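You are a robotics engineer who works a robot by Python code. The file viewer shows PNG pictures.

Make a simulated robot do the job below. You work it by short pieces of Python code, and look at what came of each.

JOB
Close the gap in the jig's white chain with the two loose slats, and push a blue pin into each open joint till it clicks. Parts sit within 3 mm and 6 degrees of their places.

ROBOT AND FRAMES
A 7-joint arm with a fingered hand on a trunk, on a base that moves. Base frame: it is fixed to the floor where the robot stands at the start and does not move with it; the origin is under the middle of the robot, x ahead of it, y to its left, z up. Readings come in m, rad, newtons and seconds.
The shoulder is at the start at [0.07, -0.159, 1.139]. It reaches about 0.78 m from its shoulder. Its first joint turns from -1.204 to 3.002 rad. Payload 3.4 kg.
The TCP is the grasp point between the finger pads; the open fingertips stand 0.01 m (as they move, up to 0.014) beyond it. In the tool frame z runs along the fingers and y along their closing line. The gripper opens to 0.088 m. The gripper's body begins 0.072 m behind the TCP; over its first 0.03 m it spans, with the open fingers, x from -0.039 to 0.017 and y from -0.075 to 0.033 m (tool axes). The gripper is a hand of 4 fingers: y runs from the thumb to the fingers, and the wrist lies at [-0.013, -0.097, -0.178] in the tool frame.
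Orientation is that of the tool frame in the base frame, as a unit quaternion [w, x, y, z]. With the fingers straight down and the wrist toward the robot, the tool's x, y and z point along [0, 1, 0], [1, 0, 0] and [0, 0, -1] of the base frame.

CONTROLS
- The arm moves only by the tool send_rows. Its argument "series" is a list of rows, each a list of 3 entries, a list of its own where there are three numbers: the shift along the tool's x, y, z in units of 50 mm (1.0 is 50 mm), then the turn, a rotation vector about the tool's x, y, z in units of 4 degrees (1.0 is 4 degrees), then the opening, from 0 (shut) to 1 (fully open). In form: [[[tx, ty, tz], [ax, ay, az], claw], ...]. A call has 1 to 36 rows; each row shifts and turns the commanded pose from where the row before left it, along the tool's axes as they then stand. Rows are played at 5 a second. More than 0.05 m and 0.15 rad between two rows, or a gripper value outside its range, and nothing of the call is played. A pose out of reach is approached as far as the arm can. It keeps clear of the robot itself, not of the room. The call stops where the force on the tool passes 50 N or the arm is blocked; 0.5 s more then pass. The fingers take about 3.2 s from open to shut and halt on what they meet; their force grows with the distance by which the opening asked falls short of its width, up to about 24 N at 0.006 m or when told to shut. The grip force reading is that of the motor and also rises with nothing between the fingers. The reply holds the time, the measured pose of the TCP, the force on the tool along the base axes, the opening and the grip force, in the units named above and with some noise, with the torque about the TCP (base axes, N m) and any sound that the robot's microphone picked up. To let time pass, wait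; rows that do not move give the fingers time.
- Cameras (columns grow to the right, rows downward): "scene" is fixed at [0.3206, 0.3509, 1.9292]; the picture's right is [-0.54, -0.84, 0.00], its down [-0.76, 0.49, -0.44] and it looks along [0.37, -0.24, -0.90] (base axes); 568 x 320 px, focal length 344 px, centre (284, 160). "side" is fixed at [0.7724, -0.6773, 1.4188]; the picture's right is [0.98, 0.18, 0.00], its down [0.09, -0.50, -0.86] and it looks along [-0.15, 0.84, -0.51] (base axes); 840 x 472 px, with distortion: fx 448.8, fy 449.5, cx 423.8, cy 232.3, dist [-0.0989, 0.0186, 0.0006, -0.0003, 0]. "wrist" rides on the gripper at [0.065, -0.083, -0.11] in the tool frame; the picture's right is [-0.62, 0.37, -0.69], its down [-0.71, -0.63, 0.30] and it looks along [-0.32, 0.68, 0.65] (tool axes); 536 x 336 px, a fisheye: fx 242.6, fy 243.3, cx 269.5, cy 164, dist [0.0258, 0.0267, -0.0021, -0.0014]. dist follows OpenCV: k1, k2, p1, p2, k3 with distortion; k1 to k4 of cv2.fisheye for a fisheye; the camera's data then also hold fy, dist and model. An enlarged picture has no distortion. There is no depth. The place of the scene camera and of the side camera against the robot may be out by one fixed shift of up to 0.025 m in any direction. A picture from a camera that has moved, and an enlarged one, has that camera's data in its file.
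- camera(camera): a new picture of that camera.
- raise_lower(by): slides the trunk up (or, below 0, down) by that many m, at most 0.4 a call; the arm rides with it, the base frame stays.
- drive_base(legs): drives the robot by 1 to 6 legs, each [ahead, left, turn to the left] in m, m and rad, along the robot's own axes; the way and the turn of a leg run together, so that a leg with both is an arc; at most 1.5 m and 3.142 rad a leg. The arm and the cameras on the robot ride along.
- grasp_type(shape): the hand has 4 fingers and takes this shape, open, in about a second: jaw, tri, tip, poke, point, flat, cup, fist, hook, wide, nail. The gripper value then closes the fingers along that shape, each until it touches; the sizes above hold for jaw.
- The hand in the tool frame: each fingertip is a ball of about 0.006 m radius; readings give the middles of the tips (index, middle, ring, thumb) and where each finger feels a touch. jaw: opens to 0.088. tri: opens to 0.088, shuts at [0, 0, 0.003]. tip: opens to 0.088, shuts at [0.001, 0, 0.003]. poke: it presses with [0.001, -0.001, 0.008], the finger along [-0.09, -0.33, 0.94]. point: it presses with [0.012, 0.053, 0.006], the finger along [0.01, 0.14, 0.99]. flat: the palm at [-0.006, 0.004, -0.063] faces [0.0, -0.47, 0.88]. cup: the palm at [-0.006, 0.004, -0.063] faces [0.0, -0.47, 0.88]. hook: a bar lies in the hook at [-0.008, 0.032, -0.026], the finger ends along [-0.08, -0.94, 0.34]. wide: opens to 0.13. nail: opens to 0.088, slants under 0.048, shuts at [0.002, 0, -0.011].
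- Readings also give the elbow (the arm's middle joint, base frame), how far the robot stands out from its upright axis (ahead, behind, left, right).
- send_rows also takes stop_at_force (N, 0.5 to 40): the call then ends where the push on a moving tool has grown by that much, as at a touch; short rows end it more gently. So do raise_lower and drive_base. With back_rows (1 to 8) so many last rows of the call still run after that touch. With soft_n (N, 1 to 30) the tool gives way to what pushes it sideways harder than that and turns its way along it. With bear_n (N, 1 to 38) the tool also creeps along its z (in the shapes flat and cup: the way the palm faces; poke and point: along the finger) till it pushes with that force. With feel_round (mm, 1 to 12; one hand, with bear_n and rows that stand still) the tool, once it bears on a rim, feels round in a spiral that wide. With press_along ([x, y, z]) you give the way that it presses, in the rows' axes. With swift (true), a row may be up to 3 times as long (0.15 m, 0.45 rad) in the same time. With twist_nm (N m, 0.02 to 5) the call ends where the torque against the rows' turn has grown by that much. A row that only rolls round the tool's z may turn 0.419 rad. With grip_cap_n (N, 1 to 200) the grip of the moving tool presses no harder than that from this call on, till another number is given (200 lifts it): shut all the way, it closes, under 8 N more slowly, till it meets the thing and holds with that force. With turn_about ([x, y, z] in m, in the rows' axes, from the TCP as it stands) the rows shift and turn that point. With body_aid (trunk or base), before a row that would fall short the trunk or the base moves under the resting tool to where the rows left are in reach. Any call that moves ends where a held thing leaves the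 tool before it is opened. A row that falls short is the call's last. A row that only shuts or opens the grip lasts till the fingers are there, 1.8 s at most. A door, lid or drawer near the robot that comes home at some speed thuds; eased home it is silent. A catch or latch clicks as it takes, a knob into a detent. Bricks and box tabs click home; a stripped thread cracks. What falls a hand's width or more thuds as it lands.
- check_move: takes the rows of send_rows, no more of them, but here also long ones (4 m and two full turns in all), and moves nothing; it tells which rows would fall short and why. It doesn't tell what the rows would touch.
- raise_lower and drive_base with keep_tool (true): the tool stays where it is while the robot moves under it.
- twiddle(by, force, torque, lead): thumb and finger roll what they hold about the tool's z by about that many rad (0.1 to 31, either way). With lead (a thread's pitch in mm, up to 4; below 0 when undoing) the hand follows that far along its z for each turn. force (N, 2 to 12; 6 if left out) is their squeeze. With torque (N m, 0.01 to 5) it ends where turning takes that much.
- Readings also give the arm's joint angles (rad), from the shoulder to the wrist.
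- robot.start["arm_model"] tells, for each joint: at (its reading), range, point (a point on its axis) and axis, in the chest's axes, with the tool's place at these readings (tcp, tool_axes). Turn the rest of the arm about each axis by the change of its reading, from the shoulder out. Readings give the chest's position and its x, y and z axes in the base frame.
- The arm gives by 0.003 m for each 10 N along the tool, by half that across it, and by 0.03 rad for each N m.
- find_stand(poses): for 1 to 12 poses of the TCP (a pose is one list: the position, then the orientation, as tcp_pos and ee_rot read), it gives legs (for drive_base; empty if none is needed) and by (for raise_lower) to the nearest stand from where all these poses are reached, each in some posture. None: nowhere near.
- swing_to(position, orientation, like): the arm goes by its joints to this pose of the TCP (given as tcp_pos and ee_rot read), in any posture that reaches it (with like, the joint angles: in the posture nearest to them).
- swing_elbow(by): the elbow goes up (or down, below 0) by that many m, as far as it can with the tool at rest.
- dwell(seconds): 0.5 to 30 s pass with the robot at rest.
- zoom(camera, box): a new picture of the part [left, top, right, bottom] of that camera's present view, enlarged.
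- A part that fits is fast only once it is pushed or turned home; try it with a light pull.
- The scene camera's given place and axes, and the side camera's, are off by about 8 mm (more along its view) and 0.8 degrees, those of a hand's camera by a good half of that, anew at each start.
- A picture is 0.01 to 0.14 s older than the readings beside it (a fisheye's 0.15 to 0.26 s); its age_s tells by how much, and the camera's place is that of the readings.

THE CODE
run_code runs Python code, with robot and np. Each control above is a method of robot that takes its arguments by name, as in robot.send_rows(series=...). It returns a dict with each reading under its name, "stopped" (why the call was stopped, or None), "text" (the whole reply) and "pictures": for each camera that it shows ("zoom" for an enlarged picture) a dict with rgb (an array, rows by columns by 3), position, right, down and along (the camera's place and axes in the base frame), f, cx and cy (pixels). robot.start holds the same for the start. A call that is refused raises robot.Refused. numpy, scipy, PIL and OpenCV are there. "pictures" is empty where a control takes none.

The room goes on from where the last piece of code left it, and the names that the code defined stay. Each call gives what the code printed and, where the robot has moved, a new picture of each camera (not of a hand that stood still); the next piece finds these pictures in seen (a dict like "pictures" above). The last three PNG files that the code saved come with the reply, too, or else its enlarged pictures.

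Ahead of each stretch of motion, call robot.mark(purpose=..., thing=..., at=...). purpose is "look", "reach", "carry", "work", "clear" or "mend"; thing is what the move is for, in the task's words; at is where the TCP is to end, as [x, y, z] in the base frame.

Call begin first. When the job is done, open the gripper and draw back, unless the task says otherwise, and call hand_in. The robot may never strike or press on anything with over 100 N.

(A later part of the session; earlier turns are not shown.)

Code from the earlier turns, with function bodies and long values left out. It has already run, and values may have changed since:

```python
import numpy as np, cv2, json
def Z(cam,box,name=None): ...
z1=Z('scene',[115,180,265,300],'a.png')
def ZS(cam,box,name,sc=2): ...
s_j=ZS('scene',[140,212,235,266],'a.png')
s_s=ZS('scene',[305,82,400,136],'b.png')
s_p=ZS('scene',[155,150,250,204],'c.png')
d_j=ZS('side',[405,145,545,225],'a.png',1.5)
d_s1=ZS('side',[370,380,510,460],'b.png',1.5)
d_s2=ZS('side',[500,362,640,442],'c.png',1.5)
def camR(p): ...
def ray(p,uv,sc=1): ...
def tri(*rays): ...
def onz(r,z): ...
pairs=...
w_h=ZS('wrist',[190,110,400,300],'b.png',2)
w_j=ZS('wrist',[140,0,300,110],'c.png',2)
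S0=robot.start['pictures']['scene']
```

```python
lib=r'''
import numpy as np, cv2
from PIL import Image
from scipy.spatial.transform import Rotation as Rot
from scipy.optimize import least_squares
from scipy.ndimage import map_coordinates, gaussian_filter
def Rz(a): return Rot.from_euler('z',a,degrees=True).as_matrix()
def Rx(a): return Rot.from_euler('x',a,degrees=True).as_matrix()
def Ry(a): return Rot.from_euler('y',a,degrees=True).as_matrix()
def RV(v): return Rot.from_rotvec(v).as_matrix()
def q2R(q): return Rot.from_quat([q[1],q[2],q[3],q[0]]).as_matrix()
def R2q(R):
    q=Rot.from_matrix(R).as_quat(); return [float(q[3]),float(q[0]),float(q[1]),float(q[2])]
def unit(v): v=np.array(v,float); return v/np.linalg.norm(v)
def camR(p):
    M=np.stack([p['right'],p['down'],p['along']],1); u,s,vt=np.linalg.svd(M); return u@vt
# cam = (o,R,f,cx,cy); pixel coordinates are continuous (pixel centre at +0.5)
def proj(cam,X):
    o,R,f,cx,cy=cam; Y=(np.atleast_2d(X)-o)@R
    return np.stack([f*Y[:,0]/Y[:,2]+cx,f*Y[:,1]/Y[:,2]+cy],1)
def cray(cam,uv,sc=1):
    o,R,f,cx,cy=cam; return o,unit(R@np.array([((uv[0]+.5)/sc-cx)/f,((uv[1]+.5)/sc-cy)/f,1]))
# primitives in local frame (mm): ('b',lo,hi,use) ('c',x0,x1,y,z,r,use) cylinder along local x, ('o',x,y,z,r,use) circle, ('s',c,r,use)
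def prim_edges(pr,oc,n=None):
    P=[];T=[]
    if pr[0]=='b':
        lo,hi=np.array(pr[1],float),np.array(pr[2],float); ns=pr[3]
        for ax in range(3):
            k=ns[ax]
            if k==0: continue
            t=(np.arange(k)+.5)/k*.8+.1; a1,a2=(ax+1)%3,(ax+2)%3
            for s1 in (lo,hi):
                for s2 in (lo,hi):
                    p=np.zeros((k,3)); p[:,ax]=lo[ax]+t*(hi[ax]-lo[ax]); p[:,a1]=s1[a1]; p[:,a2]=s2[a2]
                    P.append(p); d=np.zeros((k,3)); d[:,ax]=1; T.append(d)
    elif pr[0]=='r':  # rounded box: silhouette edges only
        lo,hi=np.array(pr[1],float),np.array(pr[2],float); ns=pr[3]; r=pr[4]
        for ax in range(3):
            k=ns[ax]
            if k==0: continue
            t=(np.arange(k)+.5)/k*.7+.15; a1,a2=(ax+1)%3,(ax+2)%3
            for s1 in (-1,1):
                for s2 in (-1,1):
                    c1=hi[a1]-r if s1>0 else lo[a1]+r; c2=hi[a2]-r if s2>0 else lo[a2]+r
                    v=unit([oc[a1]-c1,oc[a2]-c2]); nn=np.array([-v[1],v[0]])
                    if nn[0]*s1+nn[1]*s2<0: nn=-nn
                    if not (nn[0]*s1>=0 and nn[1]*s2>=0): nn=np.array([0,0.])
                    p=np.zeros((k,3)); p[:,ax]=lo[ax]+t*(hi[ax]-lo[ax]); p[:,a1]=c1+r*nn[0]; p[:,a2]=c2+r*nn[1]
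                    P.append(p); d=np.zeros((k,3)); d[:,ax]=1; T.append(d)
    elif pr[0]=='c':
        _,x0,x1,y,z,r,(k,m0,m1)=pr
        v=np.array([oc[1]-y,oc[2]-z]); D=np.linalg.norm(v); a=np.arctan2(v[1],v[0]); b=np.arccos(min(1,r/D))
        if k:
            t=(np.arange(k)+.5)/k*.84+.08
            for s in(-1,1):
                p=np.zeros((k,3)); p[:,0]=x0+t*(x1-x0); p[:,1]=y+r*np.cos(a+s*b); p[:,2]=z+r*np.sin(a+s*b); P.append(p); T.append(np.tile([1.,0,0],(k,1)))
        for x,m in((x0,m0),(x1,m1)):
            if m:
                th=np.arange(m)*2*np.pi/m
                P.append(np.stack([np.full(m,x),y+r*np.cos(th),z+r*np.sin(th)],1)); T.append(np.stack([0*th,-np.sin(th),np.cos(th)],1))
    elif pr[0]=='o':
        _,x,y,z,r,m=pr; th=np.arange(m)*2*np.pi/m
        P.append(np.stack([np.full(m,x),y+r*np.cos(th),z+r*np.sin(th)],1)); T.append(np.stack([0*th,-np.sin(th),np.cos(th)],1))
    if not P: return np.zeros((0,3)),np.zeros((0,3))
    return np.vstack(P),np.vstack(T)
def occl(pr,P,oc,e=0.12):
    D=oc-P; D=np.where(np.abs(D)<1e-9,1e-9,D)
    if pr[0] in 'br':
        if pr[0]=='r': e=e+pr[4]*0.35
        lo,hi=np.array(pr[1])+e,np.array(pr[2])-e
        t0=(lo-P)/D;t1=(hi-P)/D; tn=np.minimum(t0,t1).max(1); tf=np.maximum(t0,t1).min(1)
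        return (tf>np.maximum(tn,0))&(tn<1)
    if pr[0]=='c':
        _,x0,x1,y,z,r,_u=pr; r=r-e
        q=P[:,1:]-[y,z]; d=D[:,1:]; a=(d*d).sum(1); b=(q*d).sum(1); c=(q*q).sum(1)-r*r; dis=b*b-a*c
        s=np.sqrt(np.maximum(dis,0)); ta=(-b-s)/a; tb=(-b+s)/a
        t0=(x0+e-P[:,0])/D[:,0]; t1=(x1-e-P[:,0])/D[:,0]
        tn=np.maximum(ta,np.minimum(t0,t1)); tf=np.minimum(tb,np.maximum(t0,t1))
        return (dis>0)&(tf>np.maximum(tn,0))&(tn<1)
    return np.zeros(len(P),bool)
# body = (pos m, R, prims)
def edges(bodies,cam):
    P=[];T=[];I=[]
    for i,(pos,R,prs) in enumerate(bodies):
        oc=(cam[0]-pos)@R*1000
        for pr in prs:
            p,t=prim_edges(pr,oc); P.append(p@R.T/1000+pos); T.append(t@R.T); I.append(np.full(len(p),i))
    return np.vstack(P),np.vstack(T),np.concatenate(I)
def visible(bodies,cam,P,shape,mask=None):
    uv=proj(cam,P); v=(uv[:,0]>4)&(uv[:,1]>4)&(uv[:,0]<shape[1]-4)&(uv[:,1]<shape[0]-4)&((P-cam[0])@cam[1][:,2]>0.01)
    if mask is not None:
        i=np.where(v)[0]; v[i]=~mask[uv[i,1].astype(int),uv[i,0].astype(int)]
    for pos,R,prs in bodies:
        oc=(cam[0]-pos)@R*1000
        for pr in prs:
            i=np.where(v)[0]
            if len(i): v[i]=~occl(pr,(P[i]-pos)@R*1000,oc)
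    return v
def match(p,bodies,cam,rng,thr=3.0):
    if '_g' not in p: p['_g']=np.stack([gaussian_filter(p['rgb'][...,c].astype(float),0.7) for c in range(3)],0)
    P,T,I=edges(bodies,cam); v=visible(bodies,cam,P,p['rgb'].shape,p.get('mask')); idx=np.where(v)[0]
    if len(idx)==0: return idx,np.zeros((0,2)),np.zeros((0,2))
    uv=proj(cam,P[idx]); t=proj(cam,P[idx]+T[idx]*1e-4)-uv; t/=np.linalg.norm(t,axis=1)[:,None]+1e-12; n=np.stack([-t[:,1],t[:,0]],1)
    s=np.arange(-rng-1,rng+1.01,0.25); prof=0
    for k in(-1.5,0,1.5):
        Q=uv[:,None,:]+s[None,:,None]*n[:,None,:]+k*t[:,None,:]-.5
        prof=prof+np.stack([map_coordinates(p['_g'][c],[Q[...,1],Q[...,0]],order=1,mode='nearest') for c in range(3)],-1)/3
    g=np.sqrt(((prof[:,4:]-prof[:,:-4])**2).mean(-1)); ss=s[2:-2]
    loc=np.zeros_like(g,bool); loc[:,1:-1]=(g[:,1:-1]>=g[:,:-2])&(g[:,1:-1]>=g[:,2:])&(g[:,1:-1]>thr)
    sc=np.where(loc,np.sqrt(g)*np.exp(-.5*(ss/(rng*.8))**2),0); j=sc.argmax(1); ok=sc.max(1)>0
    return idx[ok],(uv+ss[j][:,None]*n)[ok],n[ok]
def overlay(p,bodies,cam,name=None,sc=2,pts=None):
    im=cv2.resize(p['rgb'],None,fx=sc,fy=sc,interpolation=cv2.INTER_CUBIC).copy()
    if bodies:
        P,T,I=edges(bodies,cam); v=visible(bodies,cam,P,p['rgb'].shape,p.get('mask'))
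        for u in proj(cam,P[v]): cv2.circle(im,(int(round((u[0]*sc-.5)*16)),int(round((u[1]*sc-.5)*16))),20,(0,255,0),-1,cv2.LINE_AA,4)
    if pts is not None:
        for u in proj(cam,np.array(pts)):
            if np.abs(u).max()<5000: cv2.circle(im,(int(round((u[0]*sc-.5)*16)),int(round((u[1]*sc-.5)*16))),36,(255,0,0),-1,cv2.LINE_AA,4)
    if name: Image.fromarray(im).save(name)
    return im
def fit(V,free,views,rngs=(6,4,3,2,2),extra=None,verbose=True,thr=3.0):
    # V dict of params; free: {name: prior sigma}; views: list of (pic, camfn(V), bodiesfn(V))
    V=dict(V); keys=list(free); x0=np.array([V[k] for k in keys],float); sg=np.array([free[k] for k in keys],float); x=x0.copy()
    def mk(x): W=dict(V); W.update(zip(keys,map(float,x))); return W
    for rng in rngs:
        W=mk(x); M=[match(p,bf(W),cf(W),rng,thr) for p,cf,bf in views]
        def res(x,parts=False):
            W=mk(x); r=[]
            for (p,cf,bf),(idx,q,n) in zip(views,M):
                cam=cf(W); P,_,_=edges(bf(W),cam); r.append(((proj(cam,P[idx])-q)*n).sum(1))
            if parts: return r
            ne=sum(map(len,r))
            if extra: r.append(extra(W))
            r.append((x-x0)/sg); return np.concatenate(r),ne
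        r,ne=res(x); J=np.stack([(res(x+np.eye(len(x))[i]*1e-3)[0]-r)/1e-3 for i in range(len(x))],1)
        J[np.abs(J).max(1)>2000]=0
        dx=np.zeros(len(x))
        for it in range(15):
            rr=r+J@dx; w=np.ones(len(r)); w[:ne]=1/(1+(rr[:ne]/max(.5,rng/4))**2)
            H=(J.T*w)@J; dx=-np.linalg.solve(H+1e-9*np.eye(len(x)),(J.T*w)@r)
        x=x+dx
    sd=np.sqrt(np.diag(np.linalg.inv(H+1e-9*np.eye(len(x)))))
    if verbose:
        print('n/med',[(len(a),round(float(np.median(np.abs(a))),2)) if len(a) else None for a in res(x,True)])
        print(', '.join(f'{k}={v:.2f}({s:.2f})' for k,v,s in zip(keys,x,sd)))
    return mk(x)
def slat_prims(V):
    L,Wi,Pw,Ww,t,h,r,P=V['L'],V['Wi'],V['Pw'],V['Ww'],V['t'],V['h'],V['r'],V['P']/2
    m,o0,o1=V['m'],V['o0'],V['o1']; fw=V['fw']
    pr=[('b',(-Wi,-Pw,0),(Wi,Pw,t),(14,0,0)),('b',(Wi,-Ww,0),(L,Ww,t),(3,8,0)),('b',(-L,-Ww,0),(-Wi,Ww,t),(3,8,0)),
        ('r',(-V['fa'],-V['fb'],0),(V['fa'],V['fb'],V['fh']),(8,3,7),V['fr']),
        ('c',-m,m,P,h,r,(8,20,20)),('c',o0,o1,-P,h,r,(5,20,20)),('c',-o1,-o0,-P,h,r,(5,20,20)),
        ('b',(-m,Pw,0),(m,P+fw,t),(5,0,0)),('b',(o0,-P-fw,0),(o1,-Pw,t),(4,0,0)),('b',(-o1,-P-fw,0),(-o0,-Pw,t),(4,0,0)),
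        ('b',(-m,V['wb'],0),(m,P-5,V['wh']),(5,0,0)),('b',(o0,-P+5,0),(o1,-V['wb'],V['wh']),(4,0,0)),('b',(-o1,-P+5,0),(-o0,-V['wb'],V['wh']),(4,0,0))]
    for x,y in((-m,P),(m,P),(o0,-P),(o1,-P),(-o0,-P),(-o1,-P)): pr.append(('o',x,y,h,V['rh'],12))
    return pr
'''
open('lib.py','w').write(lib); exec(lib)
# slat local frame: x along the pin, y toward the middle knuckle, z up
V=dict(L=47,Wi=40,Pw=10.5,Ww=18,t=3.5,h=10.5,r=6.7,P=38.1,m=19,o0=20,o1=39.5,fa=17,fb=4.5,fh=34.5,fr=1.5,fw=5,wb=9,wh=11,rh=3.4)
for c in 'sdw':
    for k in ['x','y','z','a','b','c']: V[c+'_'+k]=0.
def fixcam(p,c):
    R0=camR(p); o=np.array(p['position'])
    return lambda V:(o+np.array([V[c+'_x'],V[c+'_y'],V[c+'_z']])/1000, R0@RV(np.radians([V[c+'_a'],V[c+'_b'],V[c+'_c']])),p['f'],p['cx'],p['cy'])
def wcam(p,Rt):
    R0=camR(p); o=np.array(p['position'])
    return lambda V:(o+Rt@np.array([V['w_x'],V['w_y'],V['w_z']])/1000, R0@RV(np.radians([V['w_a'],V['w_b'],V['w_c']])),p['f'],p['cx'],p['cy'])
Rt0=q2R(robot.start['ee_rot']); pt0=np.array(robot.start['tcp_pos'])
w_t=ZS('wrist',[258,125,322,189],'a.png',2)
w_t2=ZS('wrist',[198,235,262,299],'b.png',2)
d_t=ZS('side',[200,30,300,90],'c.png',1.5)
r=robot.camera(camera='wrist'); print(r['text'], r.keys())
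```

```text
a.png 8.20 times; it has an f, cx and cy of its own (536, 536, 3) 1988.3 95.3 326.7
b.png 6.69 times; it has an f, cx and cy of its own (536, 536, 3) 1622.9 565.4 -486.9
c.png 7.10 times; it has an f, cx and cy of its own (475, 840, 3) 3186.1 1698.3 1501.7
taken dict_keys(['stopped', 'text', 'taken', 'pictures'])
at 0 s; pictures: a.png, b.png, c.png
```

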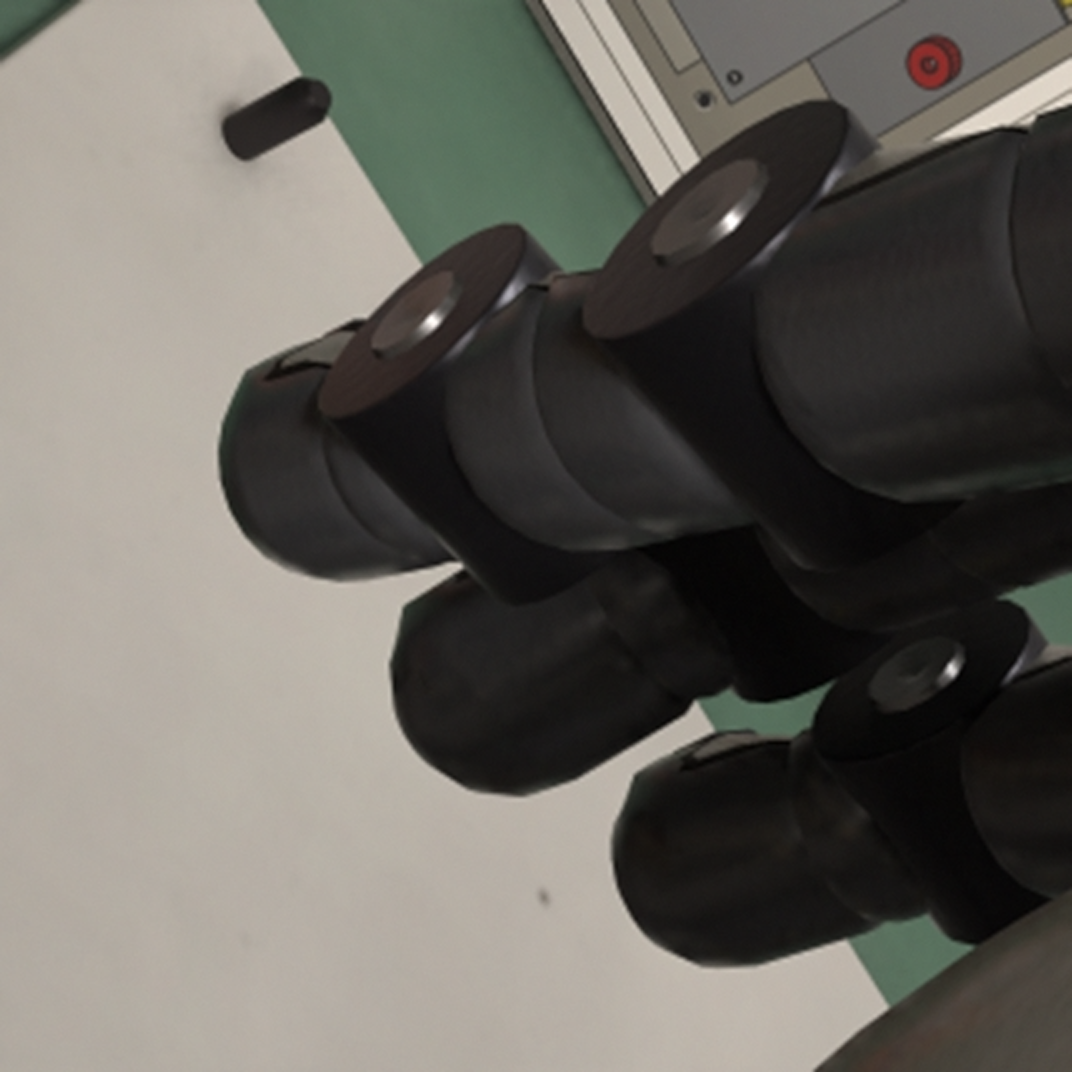

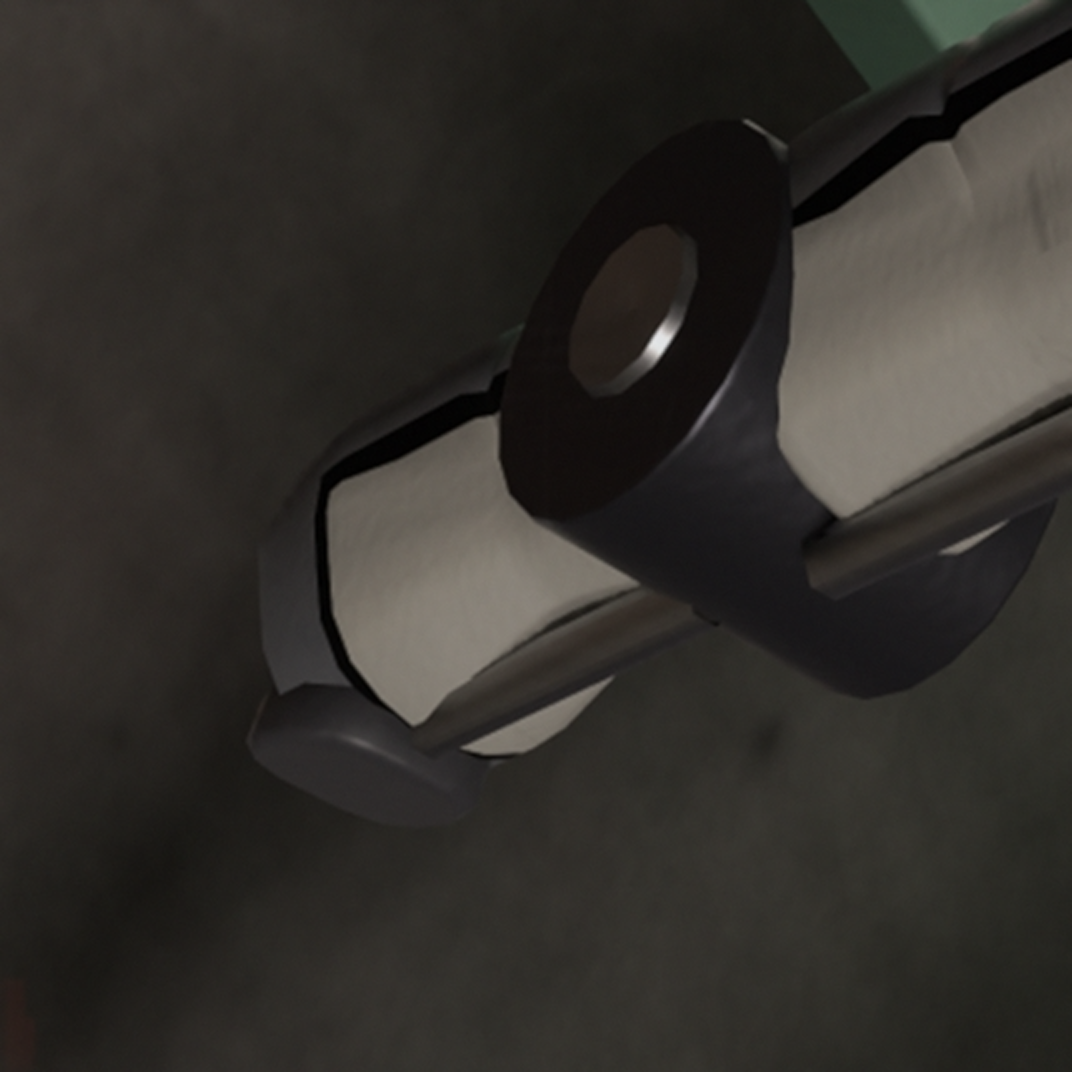

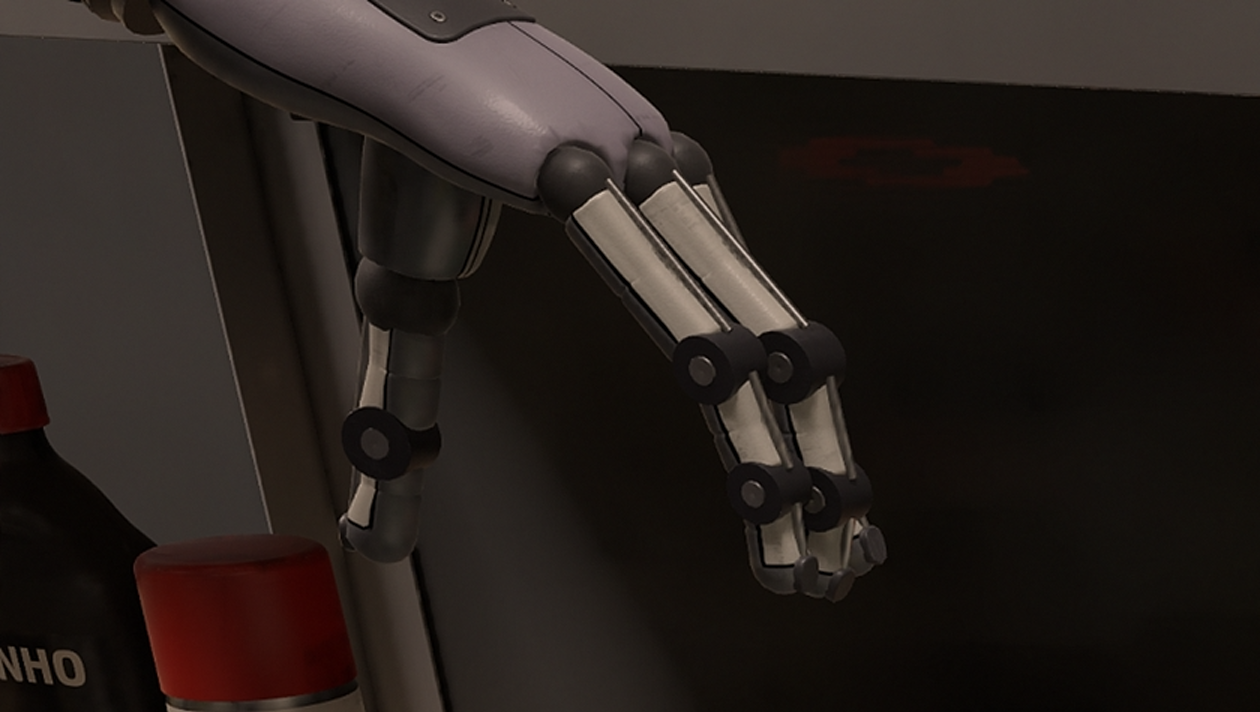

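```python
D0=robot.start['pictures']['side']
CF={}
def cf(p):
    if id(p) not in CF:
        o=np.array(p['position'])
        if np.allclose(o,[0.3206,0.3509,1.9292],atol=1e-3): CF[id(p)]=(p,fixcam(p,'s'))
        elif np.allclose(o,[0.7724,-0.6773,1.4188],atol=1e-3): CF[id(p)]=(p,fixcam(p,'d'))
        else: CF[id(p)]=(p,wcam(p,camR(p)@RCT.T))
    return CF[id(p)][1]
RCT=Rt0.T@camR(w_j); PCT=Rt0.T@(w_j['position']-pt0); print(RCT,PCT)
obs={k:[(a[0],a[1],2),(b[0],b[1],1.5)] for k,(a,b) in pairs.items() if k not in('A_c1',)}
for k,uv in dict(pinL=(817,503),pinM=(857,573),pinR=(895,636),holeR=(828,695),holeL=(756,572),finL=(421,344),finR=(577,582)).items(): obs[k].append((w_j,uv,2))
obs['boltT']=[(z1,(431,115),1),(d_j,(339,683),1.5),(w_j,(633,881),2)]
obs['boltL']=[(z1,(135,171),1),(d_j,(744,60),1.5),(w_j,(388,160),2)]
obs['boltR']=[(z1,(374,79),1),(d_j,(517,371),1.5),(w_j,(727,702),2)]
obs['tabFL']=[(d_j,(286,102),1.5)]
obs['pl2']=[(S0,(266.5,172.5),1),(w_h,(390,117),2)]
obs['pl1']=[(S0,(300.5,250.5),1),(w_h,(152,298),2)]
obs['pl4']=[(S0,(408,206),1),(w_h,(503,783),2)]
obs.pop('tabFL')
ft=np.array(robot.start['fingertips'])@Rt0.T+pt0
known=[(ft[0],w_t,(330,465),2,6),(ft[1],w_t,(503,685),2,6),(ft[2],w_t,(722,862),2,6),(ft[3],w_t2,(440,585),2,10),(ft[3],d_t,(385,530),1.5,2),(ft[2],d_t,(779,567),1.5,2),(ft[1],d_t,(829,572),1.5,2)]
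camkeys={}
for c,(sp,sr) in dict(s=(14,.6),d=(14,.6),w=(3,.35)).items():
    for k in 'xyz': camkeys[c+'_'+k]=sp
    for k in 'abc': camkeys[c+'_'+k]=sr
def ptres(W,show=False):
    r=[]
    for k,ob in obs.items():
        X,_=tri(*[cray(cf(p)(W),uv,sc) for p,uv,sc in ob])
        e=np.concatenate([proj(cf(p)(W),X)[0]-(np.array(uv)+.5)/sc for p,uv,sc in ob]); r.append(e/1.5)
        if show: print(k,X,e.round(1))
    for X,p,uv,sc,s in known:
        e=proj(cf(p)(W),X)[0]-(np.array(uv)+.5)/sc; r.append(e/s)
        if show: print(e.round(1))
    r.append([(W['s_'+k]-W['d_'+k])/9 for k in 'xyz'])
    return np.concatenate(r)
V=fit(V,camkeys,[],rngs=(1,1,1),extra=ptres); _=ptres(V,True)
```

```text
[[-0.6204 -0.7145 -0.3233]
 [ 0.3694 -0.6299  0.6832]
 [-0.6918  0.3045  0.6547]] [ 0.0654 -0.0831 -0.1083]
n/med []
s_x=2.53(4.57), s_y=12.62(5.02), s_z=-6.23(4.92), s_a=0.79(0.26), s_b=-0.57(0.27), s_c=0.27(0.26), d_x=6.84(4.41), d_y=13.80(5.54), d_z=-5.88(4.45), d_a=0.39(0.25), d_b=0.25(0.23), d_c=-0.36(0.22), w_x=-0.64(0.93), w_y=-2.71(0.89), w_z=-3.85(1.09), w_a=-0.27(0.23), w_b=0.39(0.24), w_c=0.00(0.24)
pinL [0.8718 0.3976 0.963 ] [-1.   1.5  0.5  0.   0.6  0.5]
pinM [0.8627 0.357  0.9631] [ 0.5  0.8  0.5  0.5  0.3 -0.4]
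pinR [0.857  0.3184 0.9627] [ 0.6  0.6  0.3  0.7  0.2 -0.5]
holeR [0.858  0.318  0.9033] [ 0.6 -0.5  0.3 -0.6 -0.4 -0. ]
holeL [0.873  0.3962 0.9039] [ 0.2 -1.7 -0.  -1.7 -0.9  0.5]
blkRN [0.8419 0.3011 0.9024] [ 0.1  0.2  0.3 -0.1]
blkRF [0.8665 0.2964 0.9033] [-0.3 -0.4 -0.6  0.3]
blkLF [0.8882 0.4137 0.903 ] [-0.4 -0.5 -0.7  0.3]
A_c2 [ 0.6871 -0.2923  0.8593] [ 0.2  0.1  0.7 -0.2]
A_c3 [ 0.7764 -0.2586  0.8595] [-0.2 -0.2 -0.7  0.2]
A_c4 [ 0.764  -0.2247  0.8598] [ 0.2  0.1  0.5 -0.1]
A_fin [ 0.7251 -0.2584  0.891 ] [-0. -0. -0.  0.]
B_c1 [ 0.8967 -0.1456  0.8603] [-0.4 -0.4 -1.2  0.4]
B_c2 [ 0.906  -0.2408  0.8607] [ 0.1  0.1  0.4 -0.1]
B_c3 [ 0.9419 -0.2375  0.8609] [-0.  -0.  -0.1  0. ]
B_fin [ 0.9192 -0.1911  0.8918] [ 0.1  0.1  0.4 -0.1]
finL [0.6954 0.5401 0.9413] [ 0.4  1.1  0.5  0.4  0.4 -0.3]
finR [0.6749 0.4275 0.9416] [ 1.3 -0.9  0.2 -0.2 -0.7 -0.5]
boltT [0.6534 0.3111 0.868 ] [-0.9  0.1 -0.8 -0.1  0.5  0.9]
boltL [0.7442 0.6081 0.9535] [-0.5 -0.2 -0.7 -0.1  0.1  0.6]
boltR [0.6961 0.3467 0.9525] [ 0.3 -0.2 -0.4  0.6 -0.1 -0.6]
pl2 [0.7667 0.1617 0.8613] [-0.2  0.1  0.3  0.4]
pl1 [0.4884 0.2116 0.8578] [-0.6  0.3  1.2  1.3]
pl4 [ 0.4179 -0.1588  0.8615] [-0.2 -0.   0.2  0.6]
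[1.6 9.3]
[-0.8 -4.7]
[ 4.9 -4.1]
[-11.7  -1.2]
[-0.2  2. ]
[ 4.5 -1.1]
[-4.4 -1. ]
at 0 s; pictures: none, as the robot has not moved
```

```python
w_j1=ZS('wrist',[160,5,220,60],'a.png',2)
w_j2=ZS('wrist',[185,38,245,95],'a.png',2)
w_p=ZS('wrist',[228,28,284,84],'a.png',2)
V.update(tz=856.5,Ax=725.1,Ay=-258.4,At=20.5,Bx=919.2,By=-191.1,Bt=95.6,Jx=685.1,Jy=483.8,Jz=906.5,Jt=-10.4,
  hr=6,hl=24,hx=40,sr=3,rf0=48,rf1=53,rfh=3,rb0=48,rb1=58,rbh=24,jl=160)
SL=[-3.5,-2.5,-1.5,1.5,2.5,3.5]
for i in range(6):
    for k in 'xyt': V[f'S{i}{k}']=0.
for i,(x,y) in enumerate([(873,396.2),(865.5,357),(858,318)]): V.update({f'P{i}x':x-1,f'P{i}y':y+.5,f'P{i}a':0.,f'P{i}b':0.})
V['P1x']=862.7; V['P0y']=397.6; V['Pz']=963
def Jf(V): return np.array([V['Jx'],V['Jy'],V['Jz']])/1000,Rz(V['Jt'])
def loose(V,n): return (np.array([V[n+'x'],V[n+'y'],V['tz']])/1000,Rz(V[n+'t']),slat_prims(V))
def jig(V,which=range(6)):
    o,R=Jf(V); pr=slat_prims(V); B=[]
    for i in which:
        ex=[('c',-V['hx']-V['hl'],-V['hx'],-V['P']/2,V['h'],V['hr'],(6,16,16))] if i in(1,2,4,5) else []
        if i in(0,5): ex=ex+[('b',(-20,-8,V['fh']),(58,8,V['fh']+8),(0,0,0))]
        B.append((o+R@np.array([V[f'S{i}x'],SL[i]*V['P']+V[f'S{i}y'],0])/1000,R@Rz(V[f'S{i}t']),pr+ex))
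    jl=V['jl']
    B.append((o,R,[('b',(-V['rf1'],-jl,0),(-V['rf0'],jl,V['rfh']),(0,50,0)),('b',(V['rb0'],-jl,0),(V['rb1'],jl,V['rbh']),(0,50,0)),('b',(-V['rf1'],-jl,V['tz']-V['Jz']),(V['rb1'],jl,0),(8,20,5))]))
    return B
def pin_prims(V,ln=56,n=8): return [('c',0,V['hl'],0,0,V['hr'],(7,16,16)),('c',V['hl'],ln,0,0,V['sr'],(n,0,0))]
def pins(V,which=range(3)):
    return [(np.array([V[f'P{i}x'],V[f'P{i}y'],V['Pz']])/1000,Rx(V[f'P{i}a'])@Ry(90+V[f'P{i}b']),pin_prims(V)) for i in which]
views0=[(s_s,cf(s_s),lambda V:[loose(V,'A'),loose(V,'B')]),(d_s1,cf(d_s1),lambda V:[loose(V,'A')]),(d_s2,cf(d_s2),lambda V:[loose(V,'B')]),
 (s_j,cf(s_j),jig),(d_j,cf(d_j),lambda V:jig(V)+pins(V)),(s_p,cf(s_p),pins),(w_j1,cf(w_j1),jig),(w_j2,cf(w_j2),jig),(w_p,cf(w_p),pins)]
dims={k:1. for k in 'L Wi Pw Ww t h r m o0 o1 fa fb fh fw wb wh rh'.split()}
import time; t=time.time()
V=fit(V,{**dims,'P':1,**{k:3 for k in 'tz Ax Ay At Bx By Bt'.split()}},views0[:3],rngs=(6,5,4,3,2,2)); print(time.time()-t)
for (p,c,b),n in zip(views0[:3],'abc'): overlay(p,b(V),c(V),n+'.png',2 if n=='a' else 1.5)
```

```text
a.png 6.36 times; it has an f, cx and cy of its own (536, 536, 3) 1542.6 866.2 1243.5
a.png 7.48 times; it has an f, cx and cy of its own (536, 536, 3) 1814.6 720.3 1065.4
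a.png 7.80 times; it has an f, cx and cy of its own (536, 536, 3) 1892.4 385.6 1180.0
n/med [(566, 0.56), (275, 0.29), (271, 0.36)]
L=47.89(0.04), Wi=40.94(0.05), Pw=11.20(0.05), Ww=18.14(0.05), t=0.08(0.08), h=7.51(0.08), r=6.84(0.04), m=19.12(0.05), o0=20.52(0.05), o1=39.68(0.04), fa=17.65(0.07), fb=4.75(0.06), fh=32.22(0.17), fw=5.94(0.10), wb=8.18(0.08), wh=7.99(0.16), rh=2.92(0.08), P=38.06(0.07), tz=859.90(0.07), Ax=725.40(0.03), Ay=-258.70(0.05), At=20.83(0.05), Bx=919.69(0.03), By=-190.73(0.05), Bt=95.59(0.06)
0.7057211399078369
at 0 s; pictures: a.png, b.png, c.png
```

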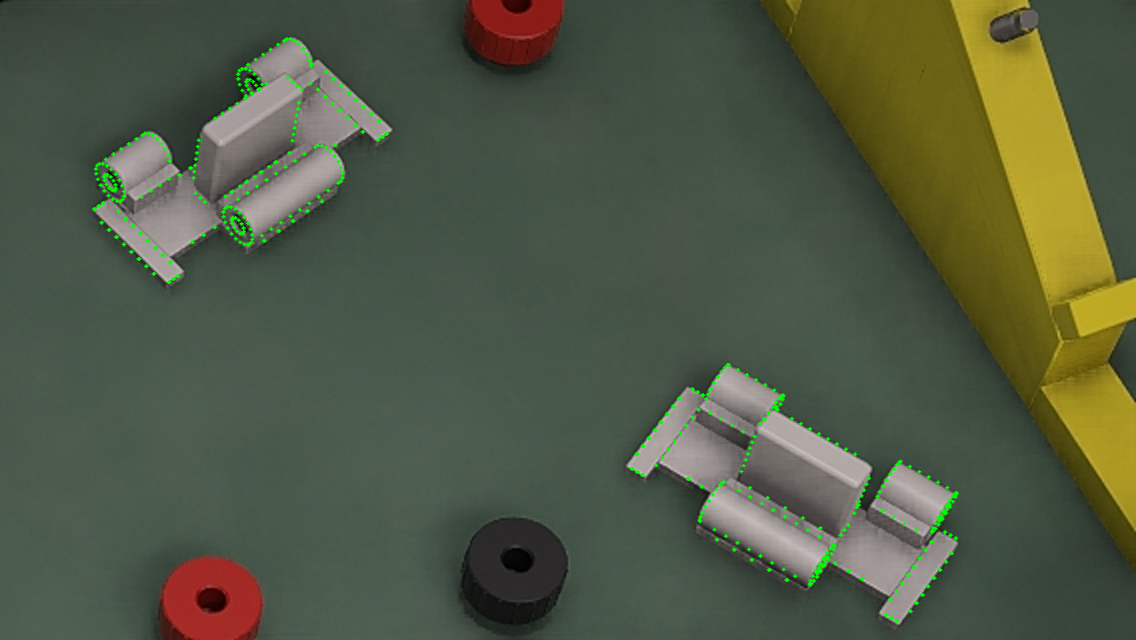

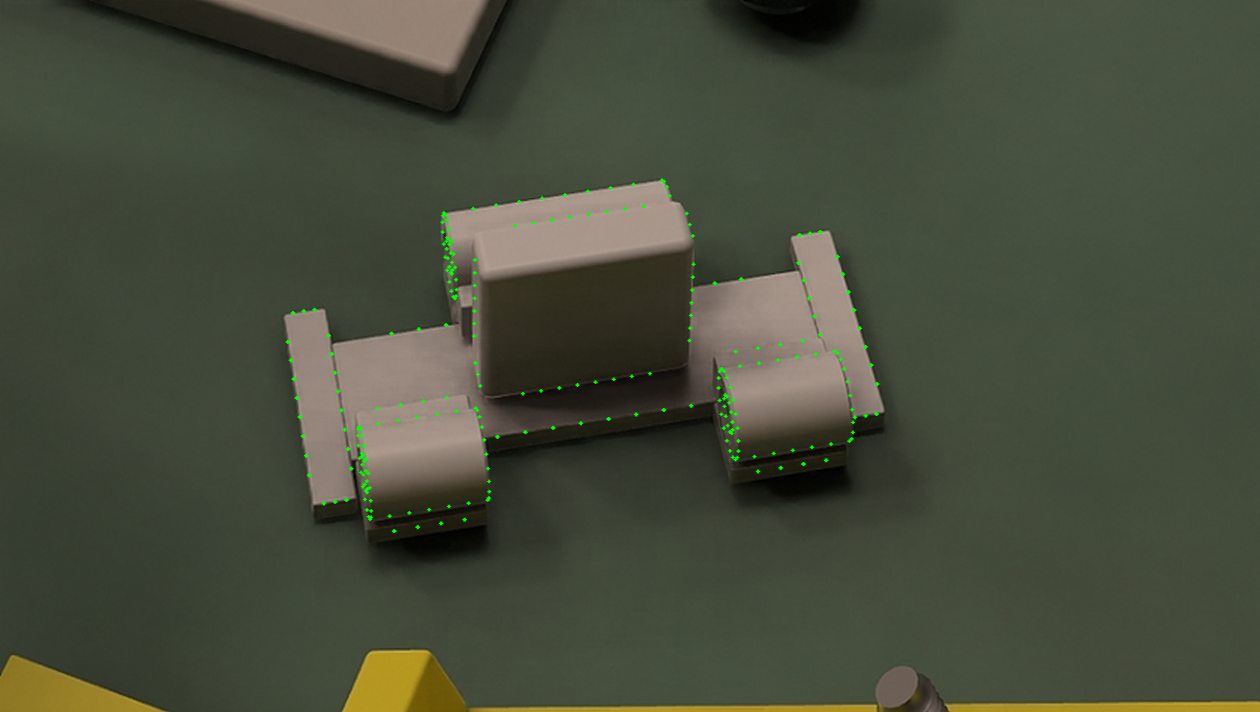

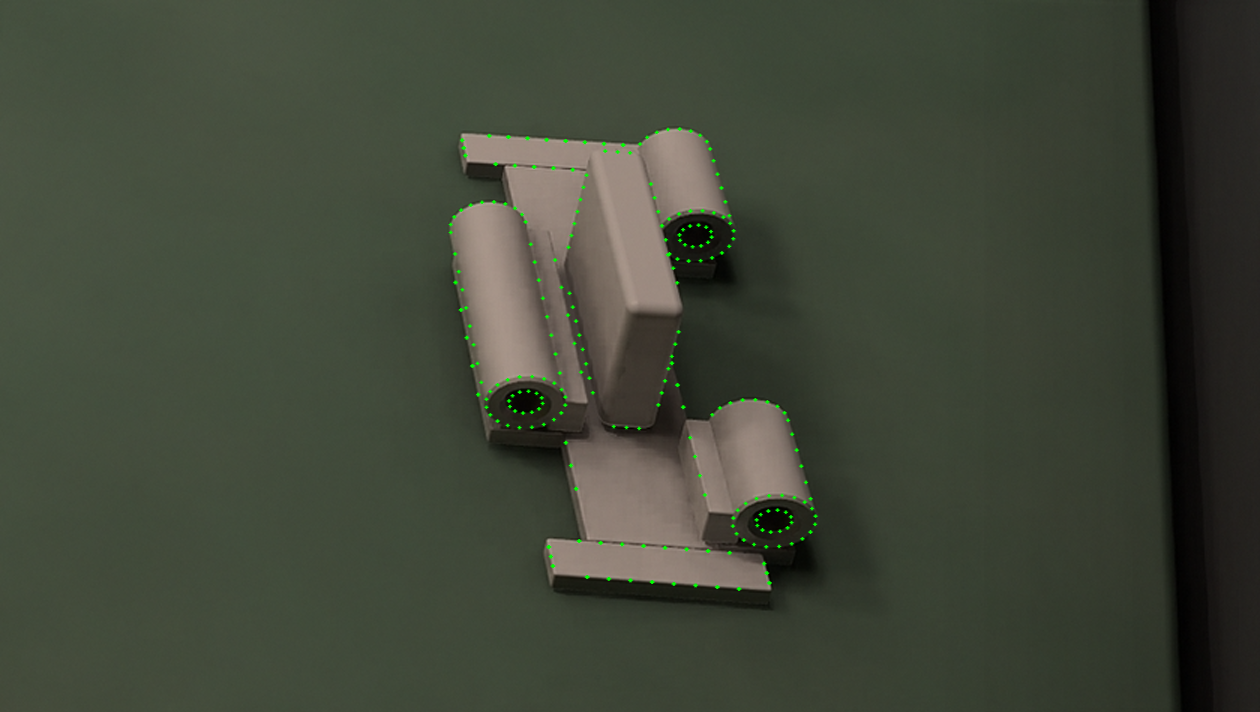

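```python
lib=lib.replace("""                for s2 in (lo,hi):
                    p=np.zeros((k,3)); p[:,ax]=lo[ax]+t*(hi[ax]-lo[ax]); p[:,a1]=s1[a1]""","""                for s2 in (lo,hi):
                    if len(pr)<5 and ((a1==2 and s1 is lo) or (a2==2 and s2 is lo)): continue
                    p=np.zeros((k,3)); p[:,ax]=lo[ax]+t*(hi[ax]-lo[ax]); p[:,a1]=s1[a1]""")
exec(lib); open('lib.py','w').write(lib)
V.update(t=4,tz=V['tz']-3.92,h=V['h']+3.92,fh=V['fh']+3.92,wh=V['wh']+3.92,Jz=905.5)
V=fit(V,{k:3 for k in 'Jx Jy Jz Jt Pz P0x P0y P0a P0b P1x P1y P1a P1b P2x P2y P2a P2b'.split()},views0[3:],rngs=(8,6,5,4,3))
sl={f'S{i}{k}':.4 for i in range(6) for k in 'xyt'}
poses={k:3 for k in 'tz Ax Ay At Bx By Bt Jx Jy Jz Jt Pz P0x P0y P0a P0b P1x P1y P1a P1b P2x P2y P2a P2b'.split()}
def camprior(W): return np.array([W[k]/s for k,s in camkeys.items()])
V=fit(V,{**dims,'P':1,**poses,**sl,**{k:30 for k in camkeys},'hr':1,'hl':2,'hx':2,'sr':1},views0,rngs=(5,4,3,3,2,2),extra=lambda W:np.concatenate([ptres(W),camprior(W)]))
for i,n in zip((3,4,6),'abc'):
    p,c,b=views0[i]; overlay(p,b(V),c(V),n+'.png',2 if n!='b' else 1.5)
```

```text
n/med [(1158, 0.71), (1072, 0.86), (151, 0.76), (691, 1.19), (538, 0.88), (147, 0.73)]
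Jx=685.43(0.02), Jy=484.46(0.02), Jz=905.09(0.03), Jt=-10.56(0.01), Pz=963.01(0.08), P0x=871.42(0.14), P0y=397.08(0.10), P0a=0.53(0.21), P0b=-0.19(0.31), P1x=863.03(0.13), P1y=357.27(0.10), P1a=0.61(0.22), P1b=1.13(0.37), P2x=857.19(0.12), P2y=318.72(0.10), P2a=0.33(0.22), P2b=-0.38(0.23)
n/med [(452, 0.3), (206, 0.28), (222, 0.29), (1117, 0.32), (1040, 0.32), (153, 0.24), (681, 0.45), (555, 0.29), (161, 0.23)]
L=47.89(0.05), Wi=41.06(0.05), Pw=11.20(0.04), Ww=18.16(0.05), t=5.71(0.07), h=12.91(0.06), r=7.01(0.02), m=19.17(0.04), o0=20.69(0.04), o1=39.40(0.04), fa=17.86(0.05), fb=4.80(0.04), fh=37.78(0.09), fw=5.81(0.07), wb=8.16(0.05), wh=13.73(0.11), rh=3.06(0.05), P=38.03(0.04), tz=851.61(0.59), Ax=725.06(1.07), Ay=-259.48(0.91), At=20.75(0.12), Bx=919.00(1.01), By=-192.03(1.16), Bt=95.65(0.12), Jx=683.13(0.56), Jy=483.52(0.79), Jz=900.52(0.43), Jt=-10.34(0.10), Pz=959.08(0.47), P0x=870.35(0.56), P0y=396.63(1.04), P0a=-0.12(0.21), P0b=0.14(0.31), P1x=861.53(0.54), P1y=356.72(1.02), P1a=0.39(0.20), P1b=-1.35(0.35), P2x=856.10(0.53), P2y=318.07(1.01), P2a=-0.06(0.21), P2b=-0.19(0.26), S0x=0.09(0.09), S0y=-0.18(0.19), S0t=-0.07(0.08), S1x=0.18(0.08), S1y=-0.12(0.18), S1t=0.01(0.07), S2x=0.22(0.07), S2y=-0.09(0.16), S2t=-0.05(0.06), S3x=0.30(0.07), S3y=0.04(0.16), S3t=0.05(0.08), S4x=0.10(0.08), S4y=-0.01(0.18), S4t=0.01(0.08), S5x=0.13(0.10), S5y=-0.01(0.19), S5t=-0.08(0.09), s_x=3.38(0.88), s_y=10.08(0.94), s_z=-6.48(0.75), s_a=0.61(0.05), s_b=-0.57(0.06), s_c=0.03(0.09), d_x=11.56(1.80), d_y=13.85(1.10), d_z=-7.92(0.55), d_a=0.38(0.02), d_b=-0.09(0.09), d_c=-0.07(0.05), w_x=0.16(0.49), w_y=-2.57(0.40), w_z=-4.39(0.48), w_a=-0.53(0.07), w_b=0.39(0.04), w_c=-0.36(0.06), hr=5.88(0.02), hl=21.43(0.08), hx=39.81(0.08), sr=2.86(0.05)
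at 0 s; pictures: a.png, b.png, c.png
```

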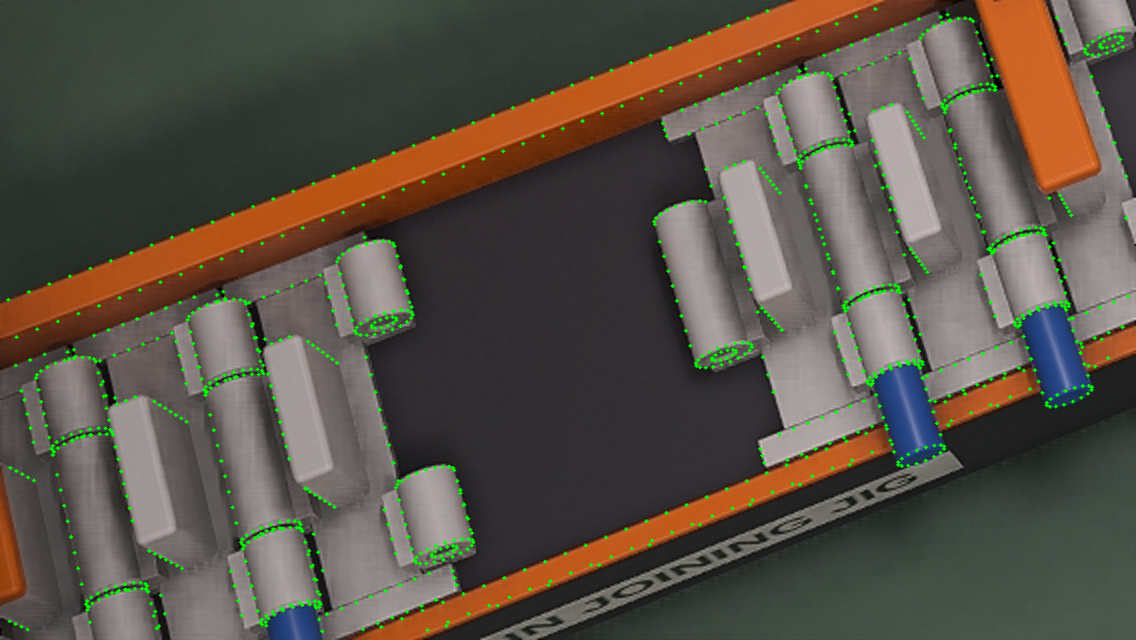

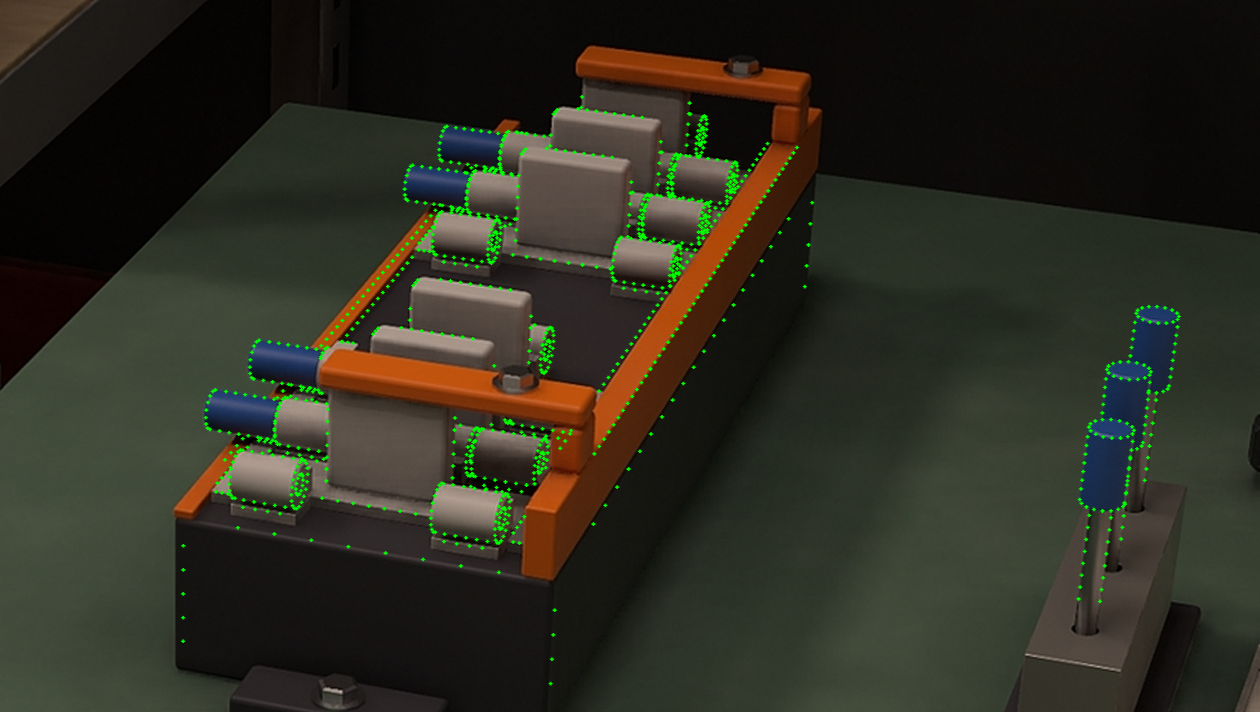

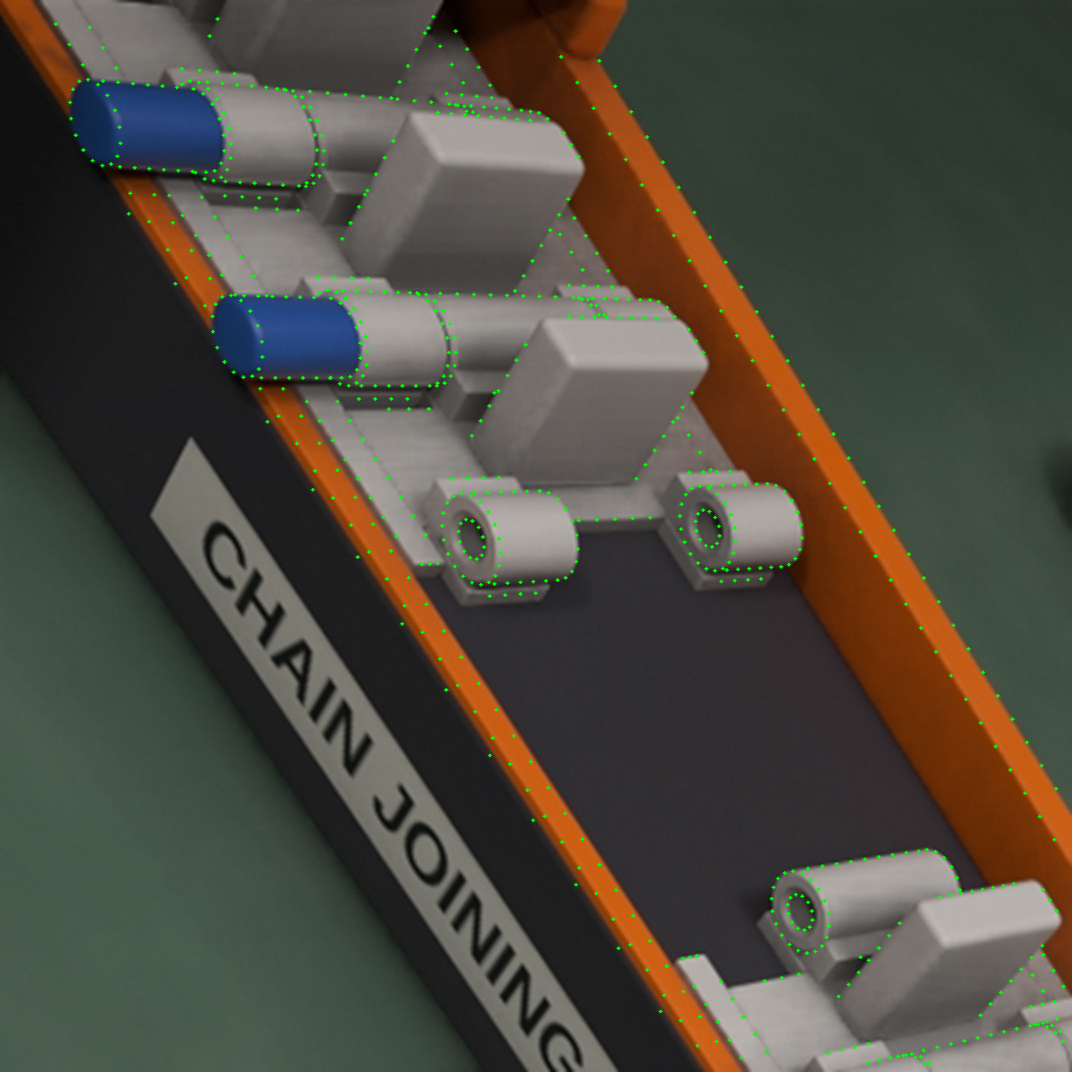

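```python
dz=V['t']-4
for k in('t','h','fh','wh'): V[k]-=dz
V['tz']+=dz; V['Jz']+=dz; dims.pop('t')
V.update(rf0=49.3,rf1=55,rb0=49.3,rb1=58,rbh=22,rfh=2,jl=161)
rails={k:1.5 for k in 'rf0 rf1 rfh rb0 rb1 rbh jl'.split()}
V=fit(V,rails,views0,rngs=(5,4,3,2))
V=fit(V,{**dims,**rails,'P':1,**poses,**sl,**{k:30 for k in camkeys},'hr':1,'hl':2,'hx':2,'sr':1},views0,rngs=(3,2,2),extra=lambda W:np.concatenate([ptres(W),camprior(W)]))
AM=robot.start['arm_model']; q0=np.array(AM['at']); QR=np.array(AM['range']); AP=np.array(AM['point']); AA=np.array([unit(a) for a in AM['axis']])
TA=np.array(AM['tool_axes']).T; u_,s_,v_=np.linalg.svd(TA); TA=u_@v_
def FK(q):
    R=np.eye(3);t=np.zeros(3);pts=[];ax=[]
    for i in range(7):
        pts.append(R@AP[i]+t); ax.append(R@AA[i]); Ri=RV(AA[i]*(q[i]-q0[i])); t=R@(AP[i]-Ri@AP[i])+t; R=R@Ri
    return R@np.array(AM['tcp'])+t,R@TA,np.array(pts),np.array(ax)
def IK(p,R,stand,seed,it=60):
    Rb=Rz(stand[2]); c=np.array([stand[0],stand[1],stand[3]]); p=Rb.T@(p-c); R=Rb.T@R; q=np.array(seed,float)
    for _ in range(it):
        pp,RR,pts,ax=FK(q); e=np.concatenate([p-pp,.2*Rot.from_matrix(R@RR.T).as_rotvec()])
        if np.linalg.norm(e)<1e-4: break
        J=np.vstack([np.cross(ax,pp-pts).T,.2*ax.T]); dq=J.T@np.linalg.solve(J@J.T+1e-4*np.eye(6),e)
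        lim=((q<=QR[:,0]+.05)&(dq<0))|((q>=QR[:,1]-.05)&(dq>0))
        if lim.any(): J[:,lim]=0; dq=J.T@np.linalg.solve(J@J.T+1e-4*np.eye(6),e)
        q=np.clip(q+dq*min(1,.4/(np.abs(dq).max()+1e-9)),QR[:,0]+.05,QR[:,1]-.05)
    return q,np.linalg.norm(e),pts@Rb.T+c
sc_=cf(S0)(V); 
zc=ZS('side',[480,100,680,350],'a.png',1); zs=ZS('scene',[135,45,305,185],'b.png',2); zb=ZS('scene',[350,35,550,195],'c.png',2)
```

```text
n/med [(450, 0.25), (208, 0.25), (222, 0.25), (1161, 0.25), (1146, 0.25), (153, 0.25), (704, 0.25), (578, 0.25), (161, 0.25)]
rf0=48.38(0.07), rf1=54.65(0.06), rfh=2.78(0.06), rb0=49.07(0.06), rb1=57.95(0.05), rbh=22.03(0.05), jl=162.39(0.32)
n/med [(451, 0.28), (206, 0.3), (222, 0.27), (1161, 0.26), (1146, 0.27), (153, 0.23), (706, 0.3), (579, 0.27), (161, 0.24)]
L=47.89(0.08), Wi=41.07(0.08), Pw=11.19(0.05), Ww=18.17(0.06), h=11.16(0.04), r=7.00(0.02), m=19.10(0.05), o0=20.70(0.05), o1=39.38(0.07), fa=17.84(0.05), fb=4.80(0.04), fh=36.02(0.09), fw=5.82(0.07), wb=8.16(0.05), wh=11.99(0.10), rh=3.07(0.05), rf0=48.39(0.19), rf1=54.65(0.19), rfh=2.75(0.07), rb0=49.04(0.19), rb1=57.94(0.19), rbh=21.84(0.08), jl=162.61(0.43), P=38.00(0.07), tz=852.70(0.77), Ax=724.58(1.20), Ay=-259.71(1.15), At=20.69(0.12), Bx=918.51(1.32), By=-192.50(1.32), Bt=95.63(0.12), Jx=682.91(0.85), Jy=483.02(0.88), Jz=901.83(0.60), Jt=-10.35(0.10), Pz=958.38(0.58), P0x=870.11(1.04), P0y=396.14(1.06), P0a=-0.13(0.21), P0b=0.16(0.31), P1x=861.28(1.02), P1y=356.24(1.03), P1a=0.36(0.20), P1b=-1.35(0.35), P2x=855.83(1.00), P2y=317.62(1.02), P2a=-0.09(0.20), P2b=-0.19(0.26), S0x=0.09(0.17), S0y=-0.19(0.20), S0t=-0.09(0.08), S1x=0.14(0.17), S1y=-0.11(0.18), S1t=-0.02(0.07), S2x=0.21(0.17), S2y=-0.08(0.17), S2t=-0.07(0.06), S3x=0.30(0.17), S3y=0.05(0.17), S3t=0.04(0.07), S4x=0.10(0.17), S4y=0.01(0.18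), S4t=-0.02(0.07), S5x=0.16(0.17), S5y=-0.00(0.20), S5t=-0.15(0.09), s_x=3.13(0.88), s_y=10.26(0.93), s_z=-7.74(1.37), s_a=0.63(0.05), s_b=-0.55(0.06), s_c=0.05(0.09), d_x=11.60(1.87), d_y=13.57(1.71), d_z=-8.53(0.61), d_a=0.39(0.02), d_b=-0.11(0.09), d_c=-0.01(0.06), w_x=0.09(0.51), w_y=-2.29(0.47), w_z=-4.21(0.52), w_a=-0.58(0.07), w_b=0.37(0.04), w_c=-0.36(0.06), hr=5.86(0.03), hl=21.42(0.09), hx=39.79(0.09), sr=2.86(0.05)
a.png 1.82 times; it has an f, cx and cy of its own (475, 840, 3) 818.7 124.7 251.5
b.png 2.29 times; it has an f, cx and cy of its own (320, 568, 3) 786.5 430.3 262.9
c.png 2.00 times; it has an f, cx and cy of its own (320, 568, 3) 688.2 0.0 250.0
at 0 s; pictures: a.png, b.png, c.png
```

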